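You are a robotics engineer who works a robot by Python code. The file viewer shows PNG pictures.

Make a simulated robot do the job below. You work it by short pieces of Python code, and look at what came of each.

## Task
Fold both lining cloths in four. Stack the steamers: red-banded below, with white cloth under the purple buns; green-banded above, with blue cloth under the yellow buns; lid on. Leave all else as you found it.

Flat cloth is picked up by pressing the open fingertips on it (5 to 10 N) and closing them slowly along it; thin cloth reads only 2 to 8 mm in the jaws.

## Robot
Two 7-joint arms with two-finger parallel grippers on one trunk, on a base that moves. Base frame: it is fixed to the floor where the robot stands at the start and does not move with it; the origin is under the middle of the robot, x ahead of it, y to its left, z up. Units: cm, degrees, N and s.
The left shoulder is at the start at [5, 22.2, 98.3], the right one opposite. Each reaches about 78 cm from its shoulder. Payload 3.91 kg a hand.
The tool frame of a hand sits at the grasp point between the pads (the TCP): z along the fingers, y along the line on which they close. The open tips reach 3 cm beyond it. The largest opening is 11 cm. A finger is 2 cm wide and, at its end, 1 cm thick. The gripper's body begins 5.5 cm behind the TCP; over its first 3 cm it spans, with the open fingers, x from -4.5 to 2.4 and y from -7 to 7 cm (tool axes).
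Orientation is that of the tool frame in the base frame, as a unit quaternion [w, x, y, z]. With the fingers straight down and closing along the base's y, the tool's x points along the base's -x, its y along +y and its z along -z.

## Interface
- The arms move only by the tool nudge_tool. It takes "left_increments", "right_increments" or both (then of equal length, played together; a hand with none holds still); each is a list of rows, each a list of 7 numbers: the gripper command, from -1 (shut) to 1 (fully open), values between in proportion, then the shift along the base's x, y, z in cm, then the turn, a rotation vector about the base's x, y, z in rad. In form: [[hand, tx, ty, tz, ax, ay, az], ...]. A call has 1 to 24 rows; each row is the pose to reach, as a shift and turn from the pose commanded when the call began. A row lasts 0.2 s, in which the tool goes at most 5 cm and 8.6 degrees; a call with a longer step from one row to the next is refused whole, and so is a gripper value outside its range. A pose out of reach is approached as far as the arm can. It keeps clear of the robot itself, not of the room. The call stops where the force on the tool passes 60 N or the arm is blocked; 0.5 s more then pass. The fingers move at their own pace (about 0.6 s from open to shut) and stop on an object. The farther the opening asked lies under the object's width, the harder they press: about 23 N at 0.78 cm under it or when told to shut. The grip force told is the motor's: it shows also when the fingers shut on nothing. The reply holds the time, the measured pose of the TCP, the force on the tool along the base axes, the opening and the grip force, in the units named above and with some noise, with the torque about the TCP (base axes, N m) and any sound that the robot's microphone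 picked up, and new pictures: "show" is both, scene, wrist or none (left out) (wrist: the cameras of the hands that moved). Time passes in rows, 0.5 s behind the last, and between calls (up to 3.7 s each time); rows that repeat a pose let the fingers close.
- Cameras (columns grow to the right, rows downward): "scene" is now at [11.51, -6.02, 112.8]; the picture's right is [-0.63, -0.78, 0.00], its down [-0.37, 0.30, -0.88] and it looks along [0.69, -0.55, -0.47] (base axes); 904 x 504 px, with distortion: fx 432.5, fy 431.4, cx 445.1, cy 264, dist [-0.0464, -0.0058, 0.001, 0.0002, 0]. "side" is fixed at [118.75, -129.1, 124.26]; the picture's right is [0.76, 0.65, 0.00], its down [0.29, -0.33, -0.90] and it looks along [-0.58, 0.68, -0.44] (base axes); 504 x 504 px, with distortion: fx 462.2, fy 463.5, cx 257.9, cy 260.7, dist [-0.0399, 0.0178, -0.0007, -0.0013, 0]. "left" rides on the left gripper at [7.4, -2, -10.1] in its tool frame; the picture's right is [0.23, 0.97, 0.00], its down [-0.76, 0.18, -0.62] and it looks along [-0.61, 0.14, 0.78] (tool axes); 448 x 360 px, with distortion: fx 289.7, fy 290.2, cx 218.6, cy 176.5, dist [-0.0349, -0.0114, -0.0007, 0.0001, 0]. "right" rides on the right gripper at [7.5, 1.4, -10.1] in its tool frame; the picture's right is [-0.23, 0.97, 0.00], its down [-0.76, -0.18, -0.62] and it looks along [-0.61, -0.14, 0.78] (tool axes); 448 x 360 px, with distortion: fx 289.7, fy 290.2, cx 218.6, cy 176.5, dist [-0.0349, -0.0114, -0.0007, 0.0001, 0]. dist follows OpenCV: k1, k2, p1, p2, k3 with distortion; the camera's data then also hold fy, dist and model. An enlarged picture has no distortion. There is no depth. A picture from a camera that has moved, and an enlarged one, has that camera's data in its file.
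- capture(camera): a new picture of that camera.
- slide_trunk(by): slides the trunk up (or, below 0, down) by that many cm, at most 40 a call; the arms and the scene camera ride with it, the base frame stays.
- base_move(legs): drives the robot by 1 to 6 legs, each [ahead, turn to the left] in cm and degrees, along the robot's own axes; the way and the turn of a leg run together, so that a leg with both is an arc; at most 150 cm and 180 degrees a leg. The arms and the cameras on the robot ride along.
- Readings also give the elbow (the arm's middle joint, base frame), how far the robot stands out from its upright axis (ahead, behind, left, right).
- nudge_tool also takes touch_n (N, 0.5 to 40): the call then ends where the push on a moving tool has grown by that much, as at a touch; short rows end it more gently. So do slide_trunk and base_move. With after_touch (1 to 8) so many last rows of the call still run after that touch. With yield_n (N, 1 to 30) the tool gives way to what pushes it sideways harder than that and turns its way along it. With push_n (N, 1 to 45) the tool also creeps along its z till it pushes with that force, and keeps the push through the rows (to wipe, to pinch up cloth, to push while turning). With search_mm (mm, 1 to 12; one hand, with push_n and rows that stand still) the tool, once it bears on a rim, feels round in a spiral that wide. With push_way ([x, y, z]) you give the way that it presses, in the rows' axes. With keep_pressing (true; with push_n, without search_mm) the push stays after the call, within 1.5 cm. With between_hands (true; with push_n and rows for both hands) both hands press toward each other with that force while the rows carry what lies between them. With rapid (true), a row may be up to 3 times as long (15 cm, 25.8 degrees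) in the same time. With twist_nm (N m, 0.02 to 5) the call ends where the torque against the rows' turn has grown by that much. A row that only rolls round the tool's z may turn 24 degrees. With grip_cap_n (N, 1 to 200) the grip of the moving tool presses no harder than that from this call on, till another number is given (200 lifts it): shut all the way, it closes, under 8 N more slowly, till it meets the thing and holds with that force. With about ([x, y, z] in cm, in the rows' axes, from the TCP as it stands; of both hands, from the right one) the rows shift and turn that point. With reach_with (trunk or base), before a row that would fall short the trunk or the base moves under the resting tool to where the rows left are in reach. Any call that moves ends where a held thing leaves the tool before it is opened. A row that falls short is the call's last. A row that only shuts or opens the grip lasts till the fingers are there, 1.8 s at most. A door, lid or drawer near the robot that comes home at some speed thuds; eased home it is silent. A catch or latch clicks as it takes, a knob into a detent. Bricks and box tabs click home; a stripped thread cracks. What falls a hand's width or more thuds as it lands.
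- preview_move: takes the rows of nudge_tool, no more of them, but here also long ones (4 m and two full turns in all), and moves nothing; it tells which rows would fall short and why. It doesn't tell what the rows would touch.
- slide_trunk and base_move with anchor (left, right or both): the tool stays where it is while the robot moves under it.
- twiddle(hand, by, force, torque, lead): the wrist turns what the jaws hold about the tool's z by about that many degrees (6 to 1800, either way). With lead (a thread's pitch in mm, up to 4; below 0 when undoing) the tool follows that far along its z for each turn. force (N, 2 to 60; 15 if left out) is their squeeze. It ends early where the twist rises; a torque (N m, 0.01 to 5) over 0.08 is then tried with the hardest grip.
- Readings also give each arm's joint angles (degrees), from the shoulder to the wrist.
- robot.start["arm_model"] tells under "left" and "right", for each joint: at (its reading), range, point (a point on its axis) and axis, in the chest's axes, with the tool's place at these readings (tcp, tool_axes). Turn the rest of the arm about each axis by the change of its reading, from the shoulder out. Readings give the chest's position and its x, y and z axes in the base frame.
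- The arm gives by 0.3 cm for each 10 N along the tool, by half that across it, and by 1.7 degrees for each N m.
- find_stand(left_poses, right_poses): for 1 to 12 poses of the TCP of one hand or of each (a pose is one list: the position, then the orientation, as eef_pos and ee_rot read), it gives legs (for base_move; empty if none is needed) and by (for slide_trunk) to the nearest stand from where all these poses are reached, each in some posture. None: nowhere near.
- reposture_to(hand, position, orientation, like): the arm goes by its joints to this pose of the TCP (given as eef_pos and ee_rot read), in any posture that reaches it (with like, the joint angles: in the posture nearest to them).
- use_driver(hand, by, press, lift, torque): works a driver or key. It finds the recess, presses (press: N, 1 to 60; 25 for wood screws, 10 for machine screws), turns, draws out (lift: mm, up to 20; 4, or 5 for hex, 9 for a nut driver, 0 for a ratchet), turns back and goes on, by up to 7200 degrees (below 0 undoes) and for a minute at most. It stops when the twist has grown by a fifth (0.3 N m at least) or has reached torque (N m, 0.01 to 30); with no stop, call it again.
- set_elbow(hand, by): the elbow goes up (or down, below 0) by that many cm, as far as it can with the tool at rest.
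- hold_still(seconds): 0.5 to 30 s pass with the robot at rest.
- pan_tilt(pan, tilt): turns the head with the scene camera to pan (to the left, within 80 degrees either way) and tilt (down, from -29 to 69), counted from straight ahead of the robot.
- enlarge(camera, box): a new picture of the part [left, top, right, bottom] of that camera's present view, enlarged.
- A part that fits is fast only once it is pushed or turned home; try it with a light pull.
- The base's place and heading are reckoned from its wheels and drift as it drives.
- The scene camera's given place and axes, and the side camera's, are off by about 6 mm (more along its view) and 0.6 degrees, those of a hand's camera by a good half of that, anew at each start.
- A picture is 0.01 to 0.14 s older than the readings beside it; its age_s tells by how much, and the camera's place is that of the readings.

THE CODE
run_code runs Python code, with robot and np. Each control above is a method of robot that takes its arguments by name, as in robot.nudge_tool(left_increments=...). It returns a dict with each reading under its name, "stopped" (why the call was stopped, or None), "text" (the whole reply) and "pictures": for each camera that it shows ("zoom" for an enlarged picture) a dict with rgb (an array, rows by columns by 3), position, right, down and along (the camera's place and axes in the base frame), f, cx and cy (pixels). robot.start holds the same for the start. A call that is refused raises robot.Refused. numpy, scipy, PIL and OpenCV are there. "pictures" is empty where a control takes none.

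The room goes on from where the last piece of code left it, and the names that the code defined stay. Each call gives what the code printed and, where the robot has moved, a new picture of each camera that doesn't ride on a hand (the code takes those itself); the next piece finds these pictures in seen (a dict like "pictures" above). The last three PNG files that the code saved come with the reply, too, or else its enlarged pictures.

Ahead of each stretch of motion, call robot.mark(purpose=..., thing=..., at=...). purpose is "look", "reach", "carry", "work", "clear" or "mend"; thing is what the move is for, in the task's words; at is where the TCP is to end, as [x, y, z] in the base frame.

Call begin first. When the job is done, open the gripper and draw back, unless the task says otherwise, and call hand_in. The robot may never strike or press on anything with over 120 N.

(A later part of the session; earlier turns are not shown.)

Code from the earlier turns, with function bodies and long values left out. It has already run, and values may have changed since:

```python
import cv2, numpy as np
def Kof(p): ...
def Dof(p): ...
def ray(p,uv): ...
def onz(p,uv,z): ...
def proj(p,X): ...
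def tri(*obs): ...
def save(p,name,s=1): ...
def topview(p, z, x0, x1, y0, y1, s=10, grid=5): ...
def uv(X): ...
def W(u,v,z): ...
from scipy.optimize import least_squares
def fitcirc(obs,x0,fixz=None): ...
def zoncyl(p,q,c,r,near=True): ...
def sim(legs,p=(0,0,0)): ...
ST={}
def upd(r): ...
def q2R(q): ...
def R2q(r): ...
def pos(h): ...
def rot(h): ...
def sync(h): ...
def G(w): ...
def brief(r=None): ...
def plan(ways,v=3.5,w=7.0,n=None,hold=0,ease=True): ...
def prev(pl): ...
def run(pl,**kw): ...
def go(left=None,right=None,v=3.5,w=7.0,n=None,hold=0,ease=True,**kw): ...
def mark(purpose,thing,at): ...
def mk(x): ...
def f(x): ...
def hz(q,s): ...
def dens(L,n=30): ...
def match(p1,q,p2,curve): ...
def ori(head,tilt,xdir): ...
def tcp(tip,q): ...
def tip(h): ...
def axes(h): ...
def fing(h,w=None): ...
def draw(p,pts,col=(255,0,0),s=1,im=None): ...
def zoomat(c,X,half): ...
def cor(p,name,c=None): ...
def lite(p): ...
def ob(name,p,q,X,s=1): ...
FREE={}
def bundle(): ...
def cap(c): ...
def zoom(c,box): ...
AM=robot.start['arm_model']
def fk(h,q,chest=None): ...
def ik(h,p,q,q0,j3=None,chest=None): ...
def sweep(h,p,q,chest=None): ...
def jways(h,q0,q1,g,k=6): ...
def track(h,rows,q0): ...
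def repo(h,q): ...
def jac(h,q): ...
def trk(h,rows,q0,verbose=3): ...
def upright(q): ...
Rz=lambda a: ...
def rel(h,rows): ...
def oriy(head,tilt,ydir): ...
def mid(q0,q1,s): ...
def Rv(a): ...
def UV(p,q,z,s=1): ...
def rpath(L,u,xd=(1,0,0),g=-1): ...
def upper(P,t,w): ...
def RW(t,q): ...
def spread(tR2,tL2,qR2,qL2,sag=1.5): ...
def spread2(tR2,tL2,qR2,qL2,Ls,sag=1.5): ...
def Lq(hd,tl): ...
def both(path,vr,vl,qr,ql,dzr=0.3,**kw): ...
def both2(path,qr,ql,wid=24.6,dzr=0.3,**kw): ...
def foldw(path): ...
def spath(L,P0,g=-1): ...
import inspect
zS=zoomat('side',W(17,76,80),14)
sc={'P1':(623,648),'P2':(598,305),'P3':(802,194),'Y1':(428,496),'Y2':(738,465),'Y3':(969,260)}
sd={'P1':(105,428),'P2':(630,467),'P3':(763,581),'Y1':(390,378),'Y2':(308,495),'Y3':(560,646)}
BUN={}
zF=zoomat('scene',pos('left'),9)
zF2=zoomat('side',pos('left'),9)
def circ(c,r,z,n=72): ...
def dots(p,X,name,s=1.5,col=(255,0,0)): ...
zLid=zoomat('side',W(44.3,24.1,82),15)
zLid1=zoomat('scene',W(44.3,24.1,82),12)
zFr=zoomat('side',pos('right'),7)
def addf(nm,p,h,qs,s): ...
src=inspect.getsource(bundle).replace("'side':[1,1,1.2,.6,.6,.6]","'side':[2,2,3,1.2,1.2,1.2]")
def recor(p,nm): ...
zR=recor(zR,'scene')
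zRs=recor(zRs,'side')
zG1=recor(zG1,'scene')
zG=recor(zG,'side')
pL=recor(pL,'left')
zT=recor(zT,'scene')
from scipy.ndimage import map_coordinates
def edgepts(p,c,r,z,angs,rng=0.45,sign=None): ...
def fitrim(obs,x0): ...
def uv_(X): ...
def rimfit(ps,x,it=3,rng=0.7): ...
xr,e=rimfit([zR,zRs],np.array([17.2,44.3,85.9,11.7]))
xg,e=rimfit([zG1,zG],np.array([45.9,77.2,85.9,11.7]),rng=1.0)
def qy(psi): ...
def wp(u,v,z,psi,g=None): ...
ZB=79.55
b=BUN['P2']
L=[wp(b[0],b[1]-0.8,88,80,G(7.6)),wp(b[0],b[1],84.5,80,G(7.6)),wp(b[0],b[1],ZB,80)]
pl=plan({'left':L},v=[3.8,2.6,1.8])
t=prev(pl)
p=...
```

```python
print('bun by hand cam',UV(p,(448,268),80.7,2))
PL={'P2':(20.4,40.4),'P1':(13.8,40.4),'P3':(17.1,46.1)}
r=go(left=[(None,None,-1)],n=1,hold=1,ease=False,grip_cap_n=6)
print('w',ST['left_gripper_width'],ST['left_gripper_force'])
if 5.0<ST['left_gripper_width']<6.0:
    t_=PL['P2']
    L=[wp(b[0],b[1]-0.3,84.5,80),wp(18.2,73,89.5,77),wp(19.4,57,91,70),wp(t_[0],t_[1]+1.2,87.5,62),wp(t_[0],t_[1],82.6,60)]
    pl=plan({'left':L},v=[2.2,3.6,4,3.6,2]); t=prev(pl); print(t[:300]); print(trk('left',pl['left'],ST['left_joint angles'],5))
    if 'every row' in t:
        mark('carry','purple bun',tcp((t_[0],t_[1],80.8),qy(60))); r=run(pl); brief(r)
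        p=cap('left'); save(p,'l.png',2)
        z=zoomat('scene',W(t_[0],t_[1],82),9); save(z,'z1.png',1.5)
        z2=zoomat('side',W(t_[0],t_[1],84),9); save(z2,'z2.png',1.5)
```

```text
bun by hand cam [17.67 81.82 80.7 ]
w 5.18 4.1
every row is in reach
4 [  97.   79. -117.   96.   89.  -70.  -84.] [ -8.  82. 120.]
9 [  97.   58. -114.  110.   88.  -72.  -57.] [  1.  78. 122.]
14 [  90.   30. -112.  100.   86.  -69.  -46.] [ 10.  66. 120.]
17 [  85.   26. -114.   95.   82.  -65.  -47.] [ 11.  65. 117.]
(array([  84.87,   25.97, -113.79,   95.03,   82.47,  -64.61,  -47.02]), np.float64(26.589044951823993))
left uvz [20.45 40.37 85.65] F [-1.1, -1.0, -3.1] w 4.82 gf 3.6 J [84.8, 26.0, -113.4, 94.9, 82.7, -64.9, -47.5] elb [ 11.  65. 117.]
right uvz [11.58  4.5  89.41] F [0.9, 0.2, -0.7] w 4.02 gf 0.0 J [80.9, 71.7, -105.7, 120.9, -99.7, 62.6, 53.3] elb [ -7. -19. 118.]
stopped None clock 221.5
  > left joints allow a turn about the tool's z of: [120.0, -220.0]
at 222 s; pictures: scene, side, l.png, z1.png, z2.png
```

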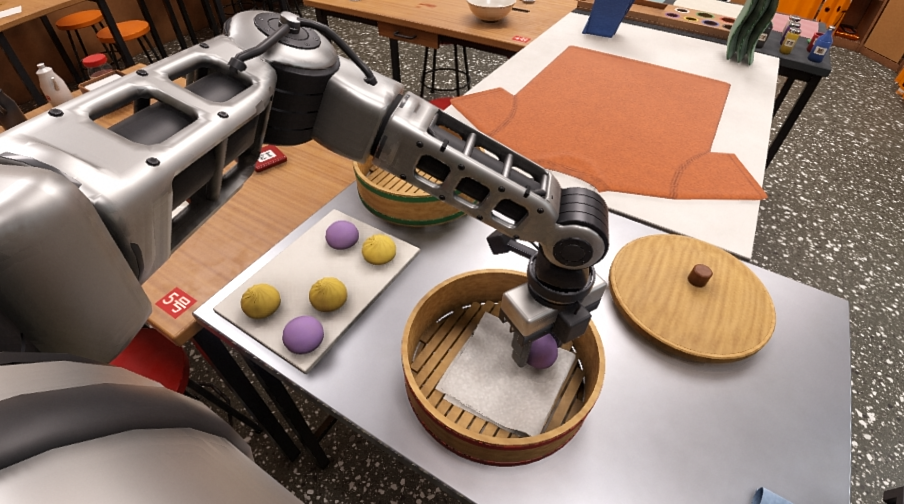

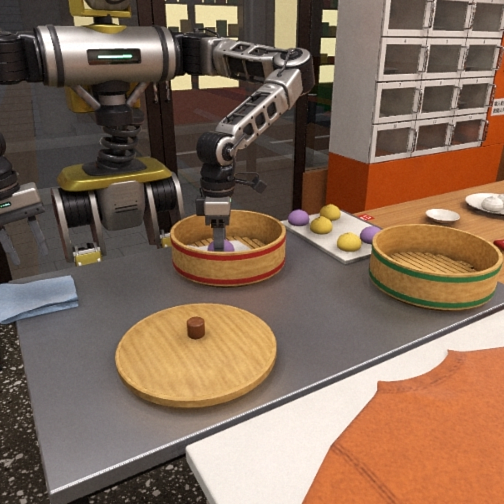

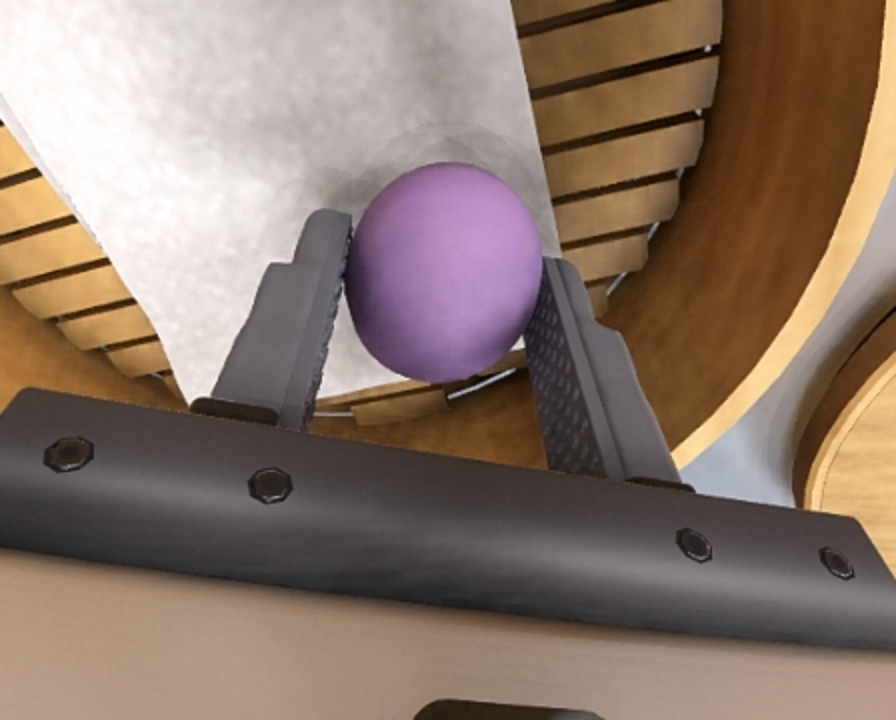

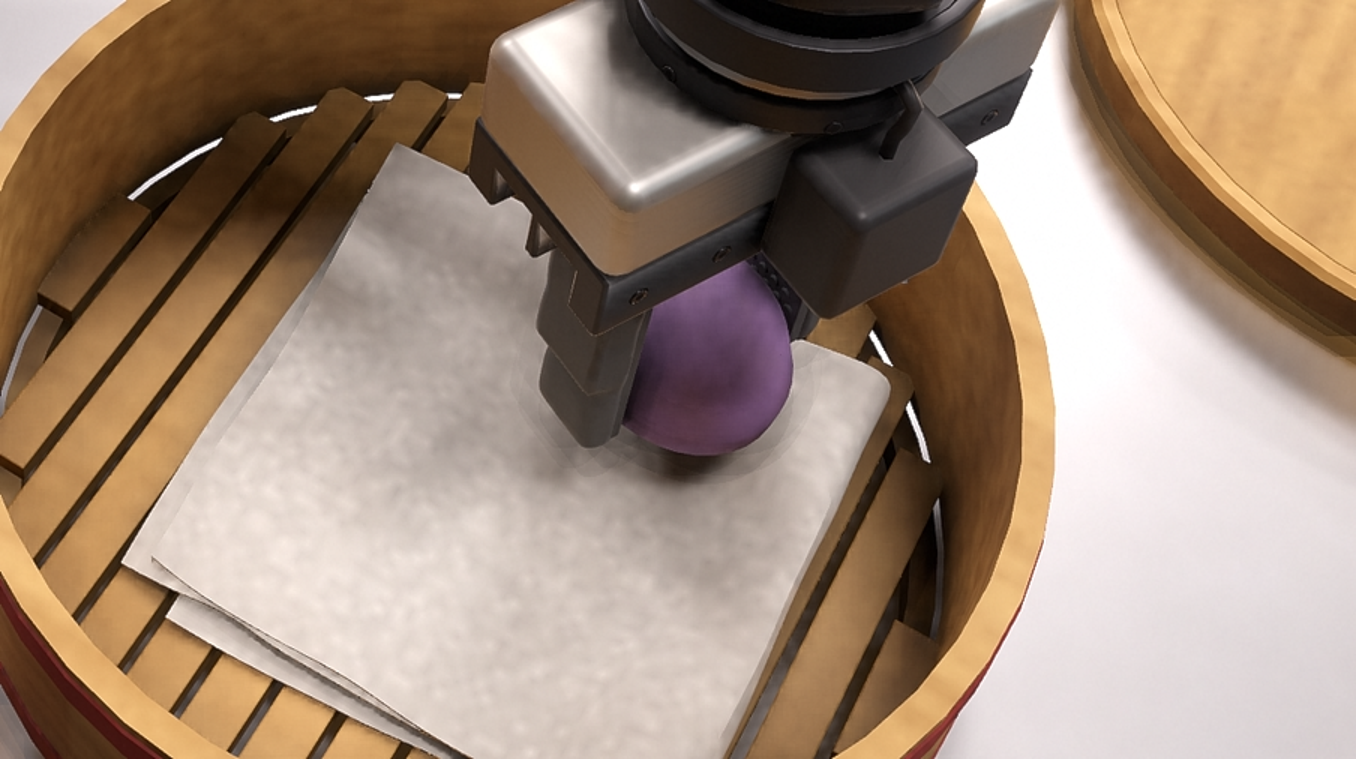

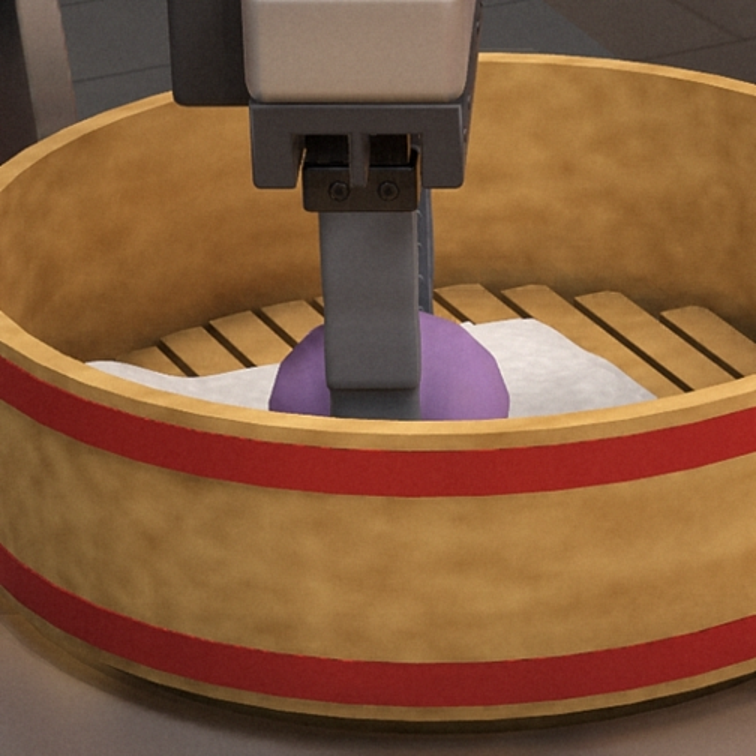

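```python
r=go(left=[wp(t_[0],t_[1],80.85,60)],n=3,ease=False)
F0=ST['left_contact_force']; print(F0,ST['left_gripper_width'])
L=[wp(t_[0],t_[1],86,60,G(7.0)),wp(t_[0]-2,t_[1]+5,90,57,G(7.2))]
mark('clear','purple bun',L[-1][0])
r=go(left=[(None,None,G(7.0))],n=1,hold=1,ease=False)
p0_=cap('left'); save(p0_,'l0.png',2)
r=go(left=L,v=[2.4,3.2]); brief(r)
z=zoomat('scene',W(t_[0],t_[1],82),9); save(z,'z1.png',1.5)
p=cap('left'); save(p,'l.png',2)
```

```text
[-0.5, -1.8, -2.7] 4.82
left uvz [18.42 45.41 93.09] F [0.2, -1.2, -5.4] w 7.14 gf 0.0 J [93.9, 39.4, -111.1, 109.7, 86.3, -71.3, -51.2] elb [  8.  71. 121.]
right uvz [11.57  4.48 89.39] F [0.9, 0.1, -0.6] w 4.02 gf 0.1 J [80.6, 71.7, -105.5, 120.9, -99.8, 62.6, 53.3] elb [ -7. -19. 118.]
stopped None clock 225.1
  > left joints allow a turn about the tool's z of: [120.0, -220.0]
at 225 s; pictures: scene, side, l0.png, z1.png, l.png
```

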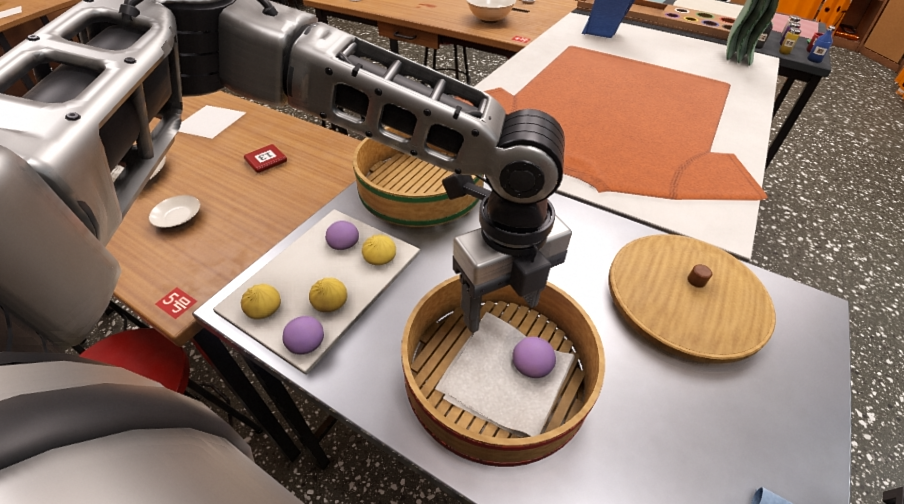

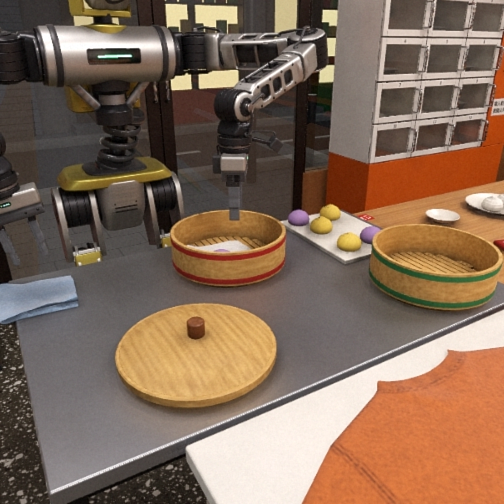

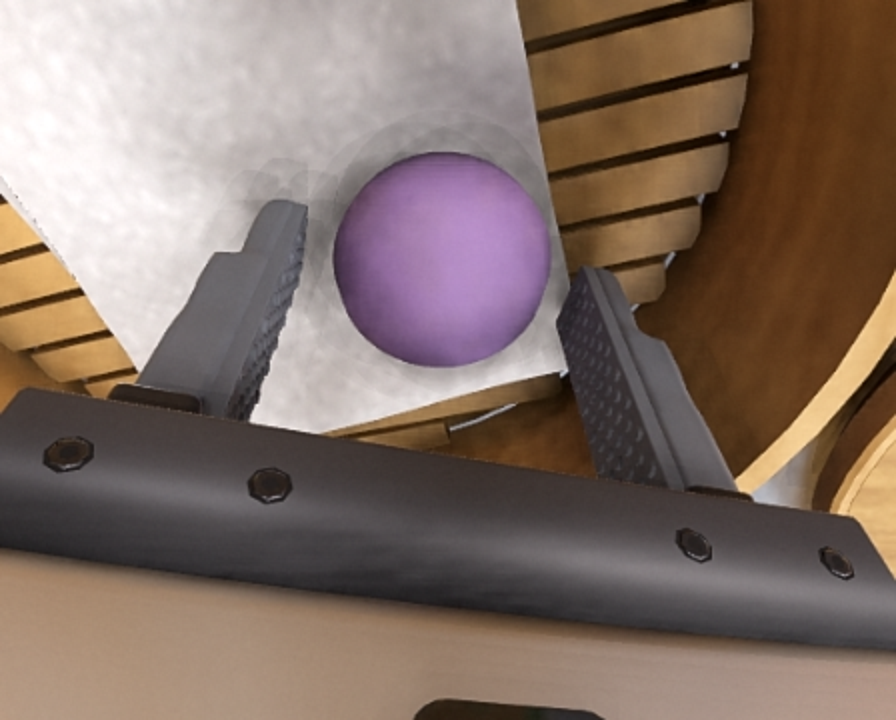

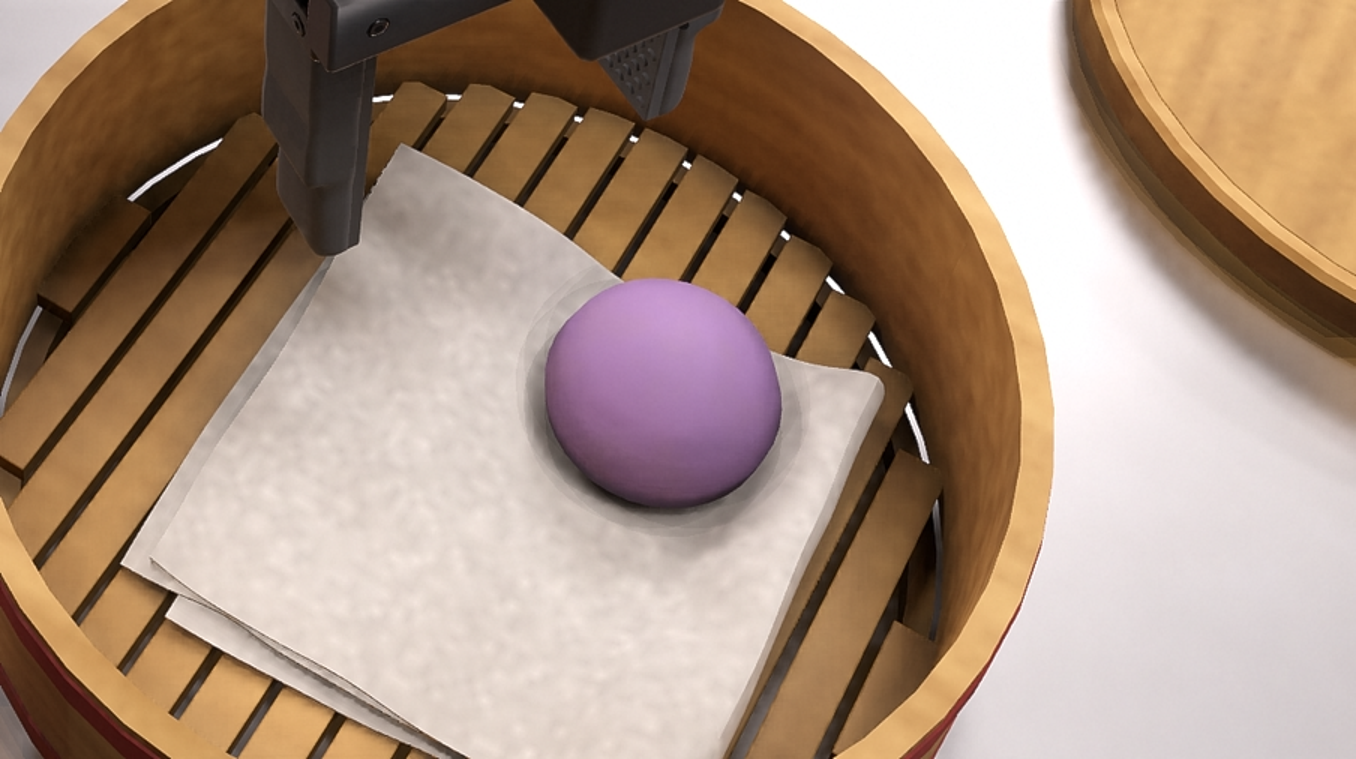

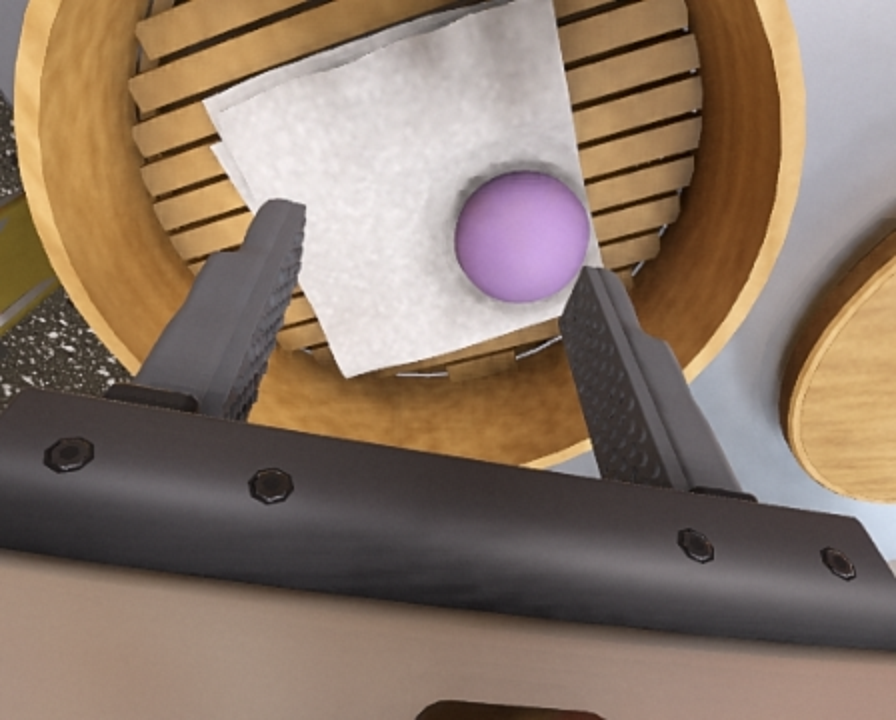

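```python
X,e=tri((z,hz((663,392),1.5)),(p,hz((522,236),2)),(p0_,hz((442,259),2))); print(uv(X),e)
for pp,w_ in[(z,235/1.5),(p,133/2),(p0_,216/2)]: print(w_*((X-pp['position'])@pp['along'])/pp['f'])
# floor height from slat ends
X2,e=tri((z,hz((39,295),1.5)),(zR,hz((418,298),1.5)))
for a,b_ in[((894,621),(513,352))]:
    X2,e=tri((z,hz(a,1.5)),(p,hz(b_,2))); print('slat',uv(X2),e)
X2,e=tri((z,hz((123,563),1.5)),(p,hz((203,101),2))); print('cloth corner',uv(X2),e)
X2,e=tri((z,hz((166,617),1.5)),(p,hz((211,146),2))); print('cloth corner',uv(X2),e)
X2,e=tri((z,hz((152,558),1.5)),(p,hz((217,109),2))); print('cloth corner',uv(X2),e)
```

```text
[20.56 40.64 80.82] [0.14, 0.07, 0.09]
5.810311152458121
5.664808723045583
5.5795771306580635
slat [18.43 33.66 79.7 ] [0.12, 0.12]
cloth corner [10.35 49.91 79.75] [0.03, 0.03]
cloth corner [ 9.7  48.3  79.81] [0.03, 0.03]
cloth corner [10.76 49.41 79.83] [0.09, 0.09]
at 225 s; pictures: none, as the robot has not moved
```

```python
def fetch(k,psi,via,thing,cap_=3.5):
    b=BUN[k]
    L=via+[wp(b[0],b[1],84.5,psi,G(7.4)),wp(b[0],b[1],ZB,psi)]
    pl=plan({'left':L},v=[3.9]*len(via)+[3,1.8]); t=prev(pl); q,mg=trk('left',pl['left'],ST['left_joint angles'],0); print(t[:200],q.round(0),mg)
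    assert 'every row' in t
    mark('reach',thing,L[-1][0]); r=run(pl); assert not r['stopped'],r['stopped']
    p=cap('left'); print('err',tip('left')-np.r_[b[:2],ZB])
    r=go(left=[(None,None,-1)],n=1,hold=1,ease=False,grip_cap_n=cap_)
    print('w',ST['left_gripper_width'],ST['left_gripper_force']); return p
def bring(L,v,thing,away,va):
    pl=plan({'left':L},v=v); t=prev(pl); q,mg=trk('left',pl['left'],ST['left_joint angles'],0); print(t[:200],q.round(0),mg)
    assert 'every row' in t
    mark('carry',thing,L[-1][0]); r=run(pl); assert not r['stopped'],r['stopped']
    print('w',ST['left_gripper_width'],ST['left_contact_force'],tip('left')); pa=cap('left')
    assert ST['left_gripper_width']>4.3
    mark('clear',thing,away[-1][0])
    r=go(left=[(None,None,G(7.0))],n=1,hold=1,ease=False); pb=cap('left')
    r=go(left=away,v=va); brief(r); return pa,pb
pg=fetch('P1',42,[wp(12,58,90.5,50,G(7.4)),wp(7.6,68.3,88,43)],'purple bun')
assert 4.8<ST['left_gripper_width']<6.0
b=BUN['P1']; t_=(13.75,40.35)
pa,pb=bring([wp(b[0],b[1]-0.2,84.8,42),wp(8.3,65,89.5,41),wp(11.3,53,91,38),wp(t_[0]-.2,t_[1]+1,87.3,35),wp(t_[0],t_[1],83,35),wp(t_[0],t_[1],80.45,35)],[2.2,3.4,4,3.6,2.2,1.2],'purple bun',
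            [wp(t_[0],t_[1],86,35,G(7.0)),wp(t_[0]+2,t_[1]+5,90,45,G(7.3))],[2.4,3.2])
save(np.hstack([pg['rgb'],pa['rgb'],pb['rgb']]),'l0.png',1)
z=zoomat('scene',W(17,43,82),9); save(z,'z1.png',1.2)
p=cap('left'); save(p,'l.png',2)
```

```text
every row is in reach [  90.   84. -131.  116.   69.  -54.  -98.] 16.05383040423321
err [0.   0.01 0.05]
w 5.07 3.8
every row is in reach [  81.   29. -115.  108.   72.  -65.  -59.] 13.447484800891914
w 4.98 [-0.2, 1.1, -7.1] [13.82 40.32 80.54]
left uvz [15.8  45.34 93.1 ] F [-2.0, 0.1, -4.3] w 7.15 gf 0.1 J [89.1, 42.2, -105.8, 115.6, 82.1, -75.5, -59.2] elb [  7.  72. 120.]
right uvz [11.57  4.48 89.39] F [0.1, 0.9, 0.0] w 4.02 gf 0.0 J [80.5, 71.7, -105.5, 120.8, -99.9, 62.5, 53.3] elb [ -7. -19. 118.]
stopped None clock 236.9
  > left joints allow a turn about the tool's z of: [110.0, -230.0]
at 237 s; pictures: scene, side, l0.png, z1.png, l.png
```

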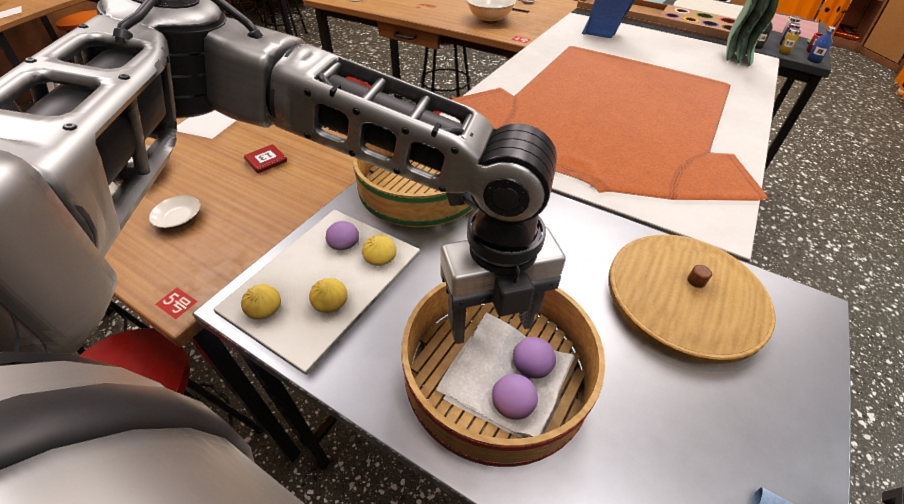

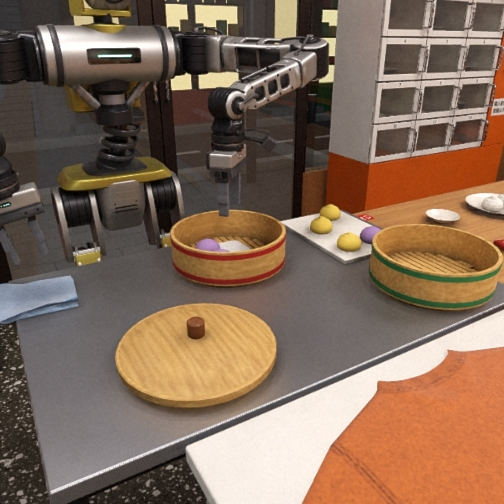

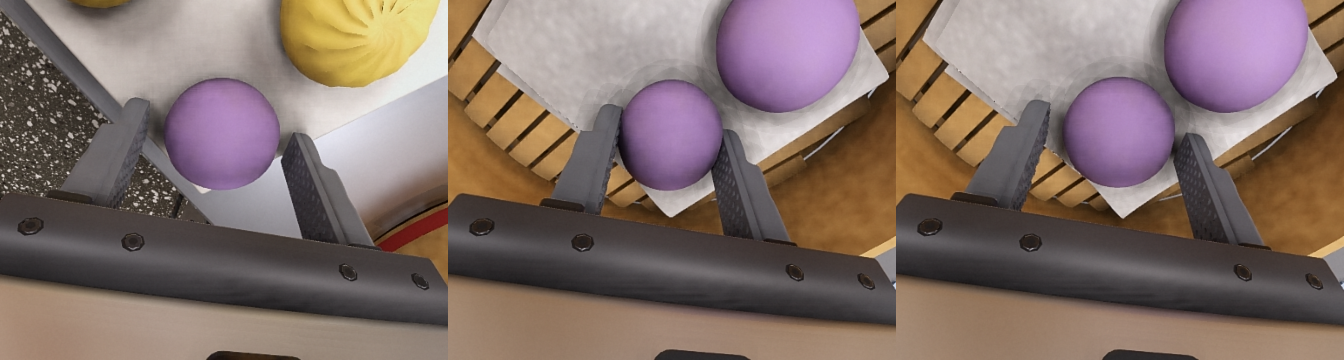

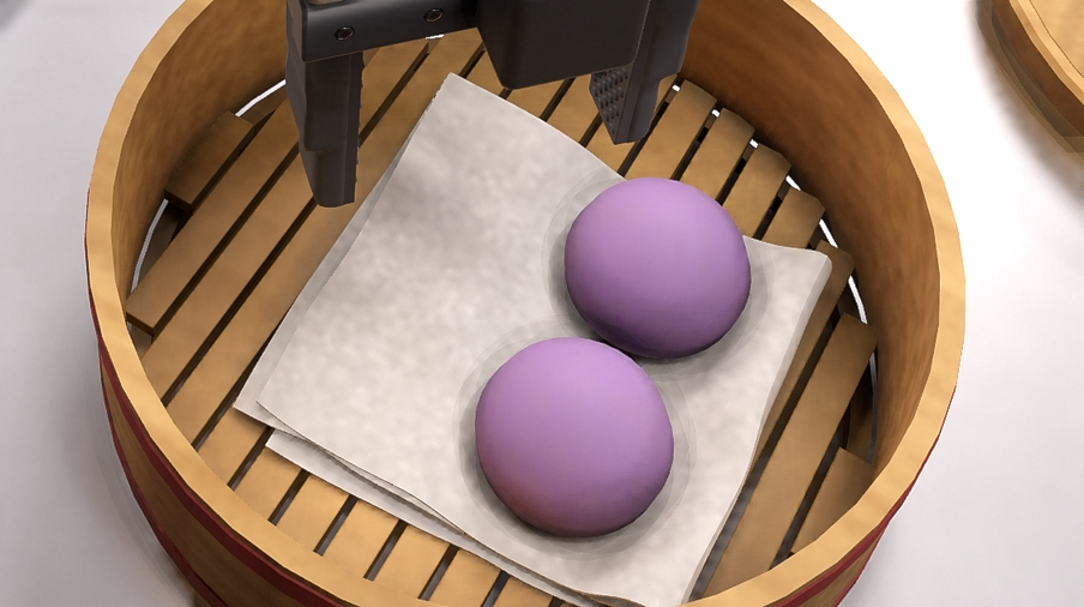

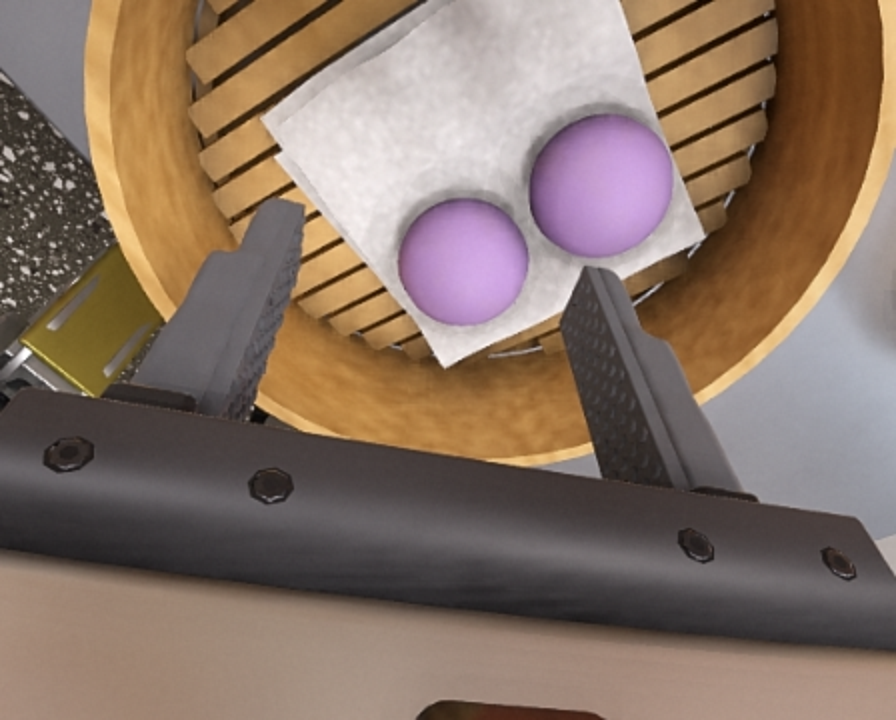

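```python
pg=fetch('P3',85,[wp(20.5,61,91,65,G(7.4)),wp(25.2,76.5,88.3,83)],'purple bun',3)
assert 4.8<ST['left_gripper_width']<6.0
b=BUN['P3']; t_=(17.1,45.95)
pa,pb=bring([wp(b[0],b[1]-0.1,85,85),wp(24.3,73,89.7,86),wp(20.3,58,91,88),wp(t_[0]+.2,t_[1]+1,87.5,90),wp(t_[0],t_[1],83.2,90),wp(t_[0],t_[1],80.35,90)],[2.2,3.4,4,3.6,2.2,1.2],'purple bun',
            [wp(t_[0],t_[1],86,90,G(7.0)),wp(t_[0]+2,t_[1]+4,91,85,G(6.5))],[2.4,3.2])
save(np.hstack([pg['rgb'],pa['rgb'],pb['rgb']]),'l0.png',1)
z=zoomat('scene',W(17,43,82),9); save(z,'z1.png',1.2)
p=cap('left'); save(p,'l.png',2)
```

```text
every row is in reach [  75.   58. -107.   60.   99.  -60.  -93.] 28.474426852400285
err [0.02 0.02 0.01]
w 5.46 2.2
every row is in reach [  78.   38. -110.  104.   73.  -66.  -17.] 32.02198910613079
w 5.23 [-0.2, -1.1, -0.2] [17.16 45.92 80.47]
left uvz [19.17 49.94 94.06] F [-2.6, -0.2, -3.0] w 6.43 gf 0.1 J [90.5, 48.0, -105.1, 110.0, 85.4, -76.0, -31.5] elb [  5.  74. 120.]
right uvz [11.57  4.49 89.41] F [0.0, 0.5, -0.3] w 4.02 gf 0.1 J [82.0, 71.5, -107.2, 120.8, -99.7, 62.0, 53.4] elb [ -7. -19. 118.]
stopped None clock 248.6
  > left joints allow a turn about the tool's z of: [140.0, -200.0]
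at 249 s; pictures: scene, side, l0.png, z1.png, l.png
```

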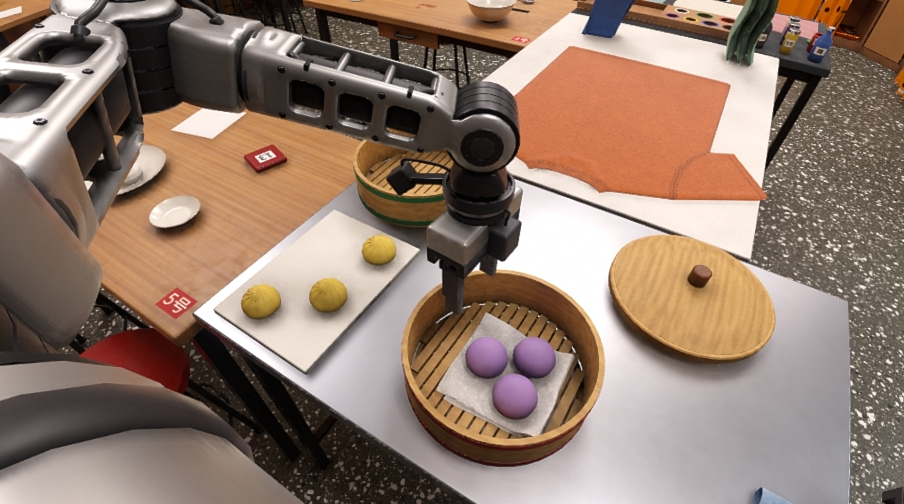

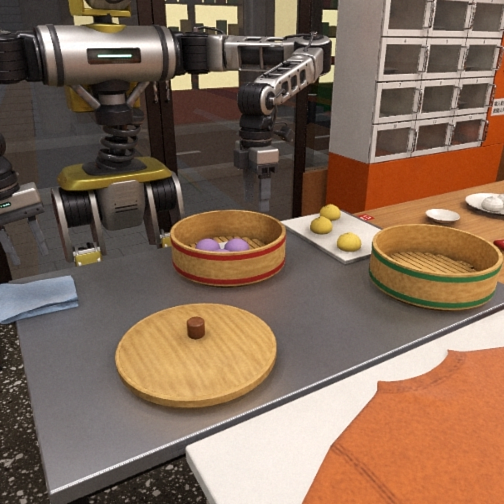

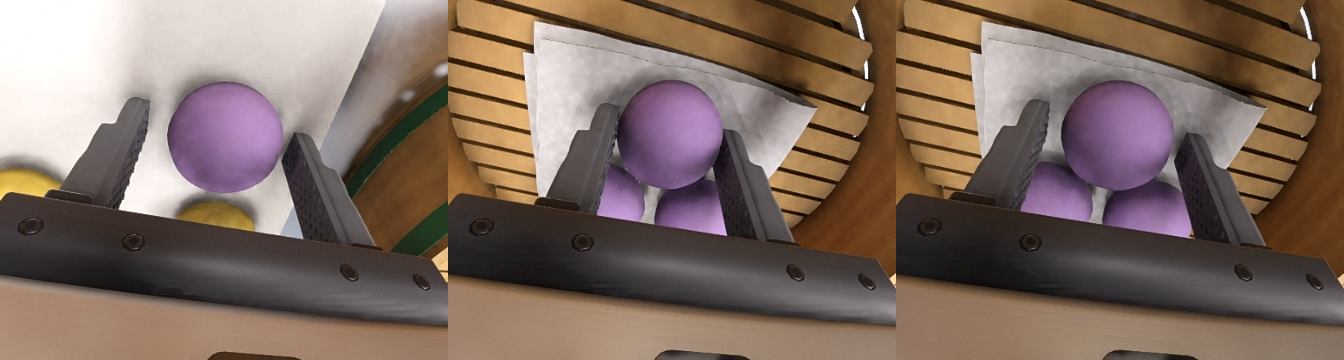

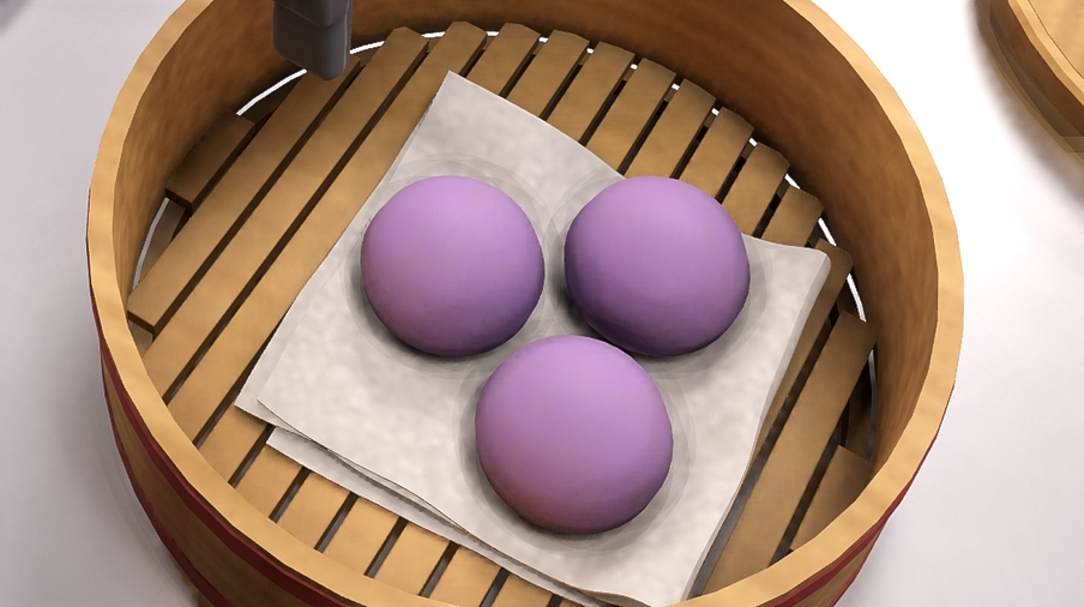

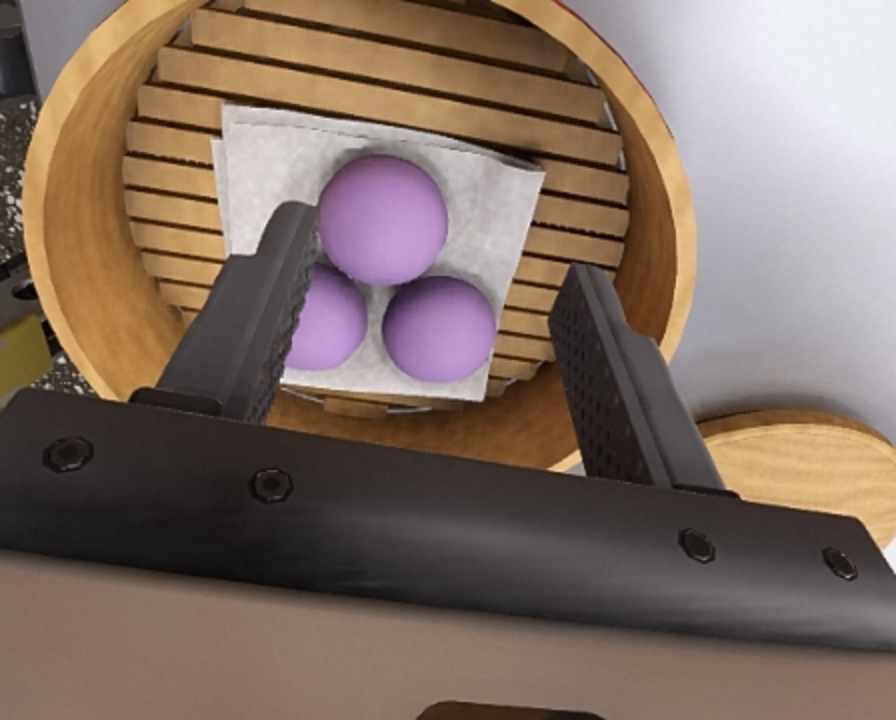

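```python
def rimfit2(ps,x,it=4,fixr=None,tilt=False,skip=None,rng0=0.5):
    # x = u,v,z,r_in,r_out[,su,sv]; far half: inner edge, near half: outer edge of the bright top face
    x=np.array(list(x)+([0,0] if len(x)==5 else []),float)
    def P(x,r,a): 
        du,dv=r*np.cos(a),r*np.sin(a); return W(x[0]+du,x[1]+dv,x[2]+x[5]*du+x[6]*dv)
    for k in range(it):
        obs=[]
        for p in ps:
            c=uv_(p['position']); a0=np.degrees(np.arctan2(c[1]-x[1],c[0]-x[0])); im=cv2.GaussianBlur(np.array(p['rgb'],'f4').sum(2),(0,0),0.7)
            for da in np.arange(-180,180,4):
                a=np.radians(a0+da); near=abs(da)<75; far=abs(da)>85
                if not(near or far) or (skip and skip(p,np.degrees(a)%360)): continue
                r=x[4] if near else x[3]; rg=rng0 if k==0 else 0.3
                q=proj(p,np.array([P(x,s,a) for s in np.linspace(r-rg,r+rg,41)]))
                if q.min()<2 or q[:,0].max()>im.shape[1]-3 or q[:,1].max()>im.shape[0]-3: continue
                g=np.gradient(map_coordinates(im,[q[:,1],q[:,0]],order=1))*(-1 if near else 1); i=np.argmax(g)
                if 0<i<40: obs.append((ray(p,q[i]),4 if near else 3))
        free=[0,1,2]+([] if fixr else [3,4])+([5,6] if tilt else [])
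        if fixr: x[3:5]=fixr
        O_=np.array([uv_(o) for (o,d),_ in obs]); D_=np.array([uv_(o+d)-uv_(o) for (o,d),_ in obs]); I_=np.array([i for _,i in obs])
        def f(y):
            y_=x.copy(); y_[free]=y; n_=np.array([-y_[5],-y_[6],1]); t=((y_[:3]-O_)@n_)/(D_@n_); Q=O_+D_*t[:,None]
            return np.linalg.norm(Q-y_[:3],axis=1)-y_[I_]
        s=least_squares(f,x[free],loss='cauchy',f_scale=0.05); x[free]=s.x
    return x,round(float(np.median(np.abs(s.fun))),3),len(obs)
def rimdots(p,x,name,s=1.5):
    pts=[W(x[0]+r*np.cos(a),x[1]+r*np.sin(a),x[2]+r*(x[5]*np.cos(a)+x[6]*np.sin(a))) for r in x[3:5] for a in np.linspace(0,2*np.pi,48,endpoint=False)]
    dots(p,pts,name,s)
np.set_printoptions(precision=3,suppress=True)
zRn=zoomat('scene',W(17,44,82),15); zRsn=zoomat('side',W(17,44,82),15)
xr,e,n=rimfit2([zR,zRs],[17.2,44.2,86.05,11.75,12.5]); print('red before',xr,e,n)
xr2,e,n=rimfit2([zRn,zRsn],xr); print('red now',xr2,e,n)
xg,e,n=rimfit2([zG1,zG],[46.3,76.1,86.1,11.75,12.5]); print('green',xg,e,n)
xg1,e,n=rimfit2([zG1],xg,fixr=xr[3:5]); print('green scene only',xg1,e,n)
xg2,e,n=rimfit2([zG],xg,fixr=xr[3:5]); print('green side only',xg2,e,n)
rimdots(zG1,xg,'z1.png'); rimdots(zG,xg,'z2.png',1.5)
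zf=zoomat('side',W(26,35.5,79),5); save(zf,'z3.png',2)
```

```text
red before [17.129 44.194 86.167 11.773 12.444  0.     0.   ] 0.021 156
red now [17.137 44.206 86.174 11.762 12.458  0.     0.   ] 0.029 152
green [46.42  75.963 85.999 11.776 12.411  0.     0.   ] 0.041 161
Traceback (most recent call last):
  File "code107", line 34, in <module>
    xg1,e,n=rimfit2([zG1],xg,fixr=xr[3:5]); print('green scene only',xg1,e,n)
            ~~~~~~~^^^^^^^^^^^^^^^^^^^^^^^
  File "code107", line 18, in rimfit2
    free=[0,1,2]+([] if fixr else [3,4])+([5,6] if tilt else [])
                        ^^^^
ValueError: The truth value of an array with more than one element is ambiguous. Use a.any() or a.all()
at 249 s; pictures: 524_zoom.png, 526_zoom.png
```

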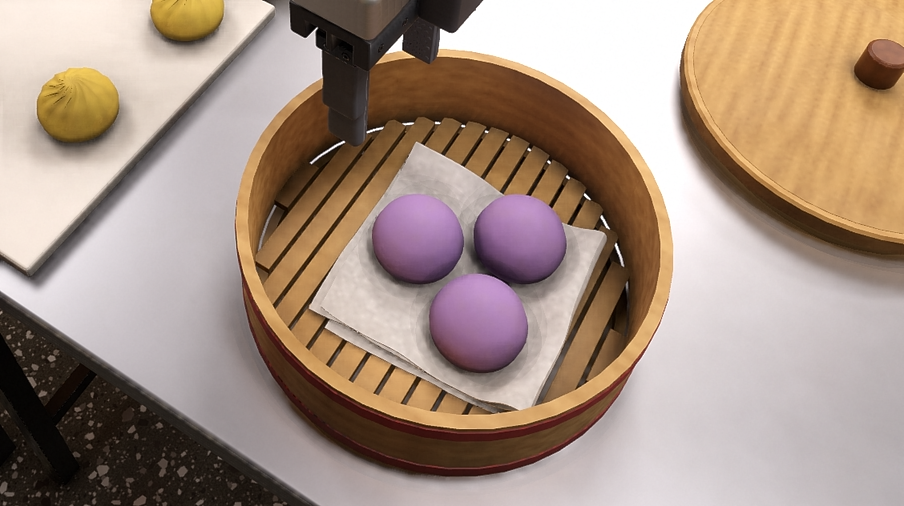

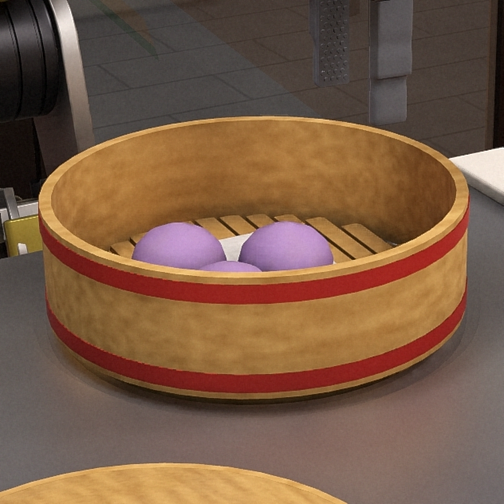

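```python
RR=(11.77,12.45)
xg1,e,n=rimfit2([zG1],xg,fixr=RR); print('green scene only',xg1,e,n)
xg2,e,n=rimfit2([zG],xg,fixr=RR); print('green side only',xg2,e,n)
rimdots(zG1,xg,'z1.png'); rimdots(zG,xg,'z2.png',1.5)
zf=zoomat('side',W(27,37,79),5); save(zf,'z3.png',2)
RW_=12.1
def grip(c,ang,ztip,g=None):
    a=np.radians(ang); return wp(c[0]+RW_*np.cos(a),c[1]+RW_*np.sin(a),ztip,ang-90,g)
GA=200
L=[wp(26,61,92,97,G(4)),grip(xg,GA,89.5,G(3.4)),grip(xg,GA,80.9)]
pl=plan({'left':L},v=[3.8,3,2]); t=prev(pl); print(t[:600]); print(trk('left',pl['left'],ST['left_joint angles'],3))
```

```text
green scene only [46.68  76.129 85.826 11.77  12.45   0.     0.   ] 0.04 84
green side only [46.538 75.825 86.08  11.77  12.45   0.     0.   ] 0.055 82
every row is in reach
2 [  92.   54. -105.  100.   89.  -77.  -40.] [  3.  76. 121.]
5 [  90.   53. -104.   78.   93.  -77.  -53.] [  3.  76. 120.]
8 [  86.   43. -102.   48.   98.  -77.  -66.] [  7.  72. 118.]
11 [  81.   40. -102.   41.   99.  -73.  -68.] [  7.  71. 116.]
14 [  74.   34. -101.   30.  101.  -69.  -73.] [  8.  68. 113.]
(array([  74.052,   34.161, -100.94 ,   30.425,  100.693,  -68.586,
        -73.226]), np.float64(28.42537091208129))
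at 249 s; pictures: scene, side, z1.png, z2.png, z3.png
```

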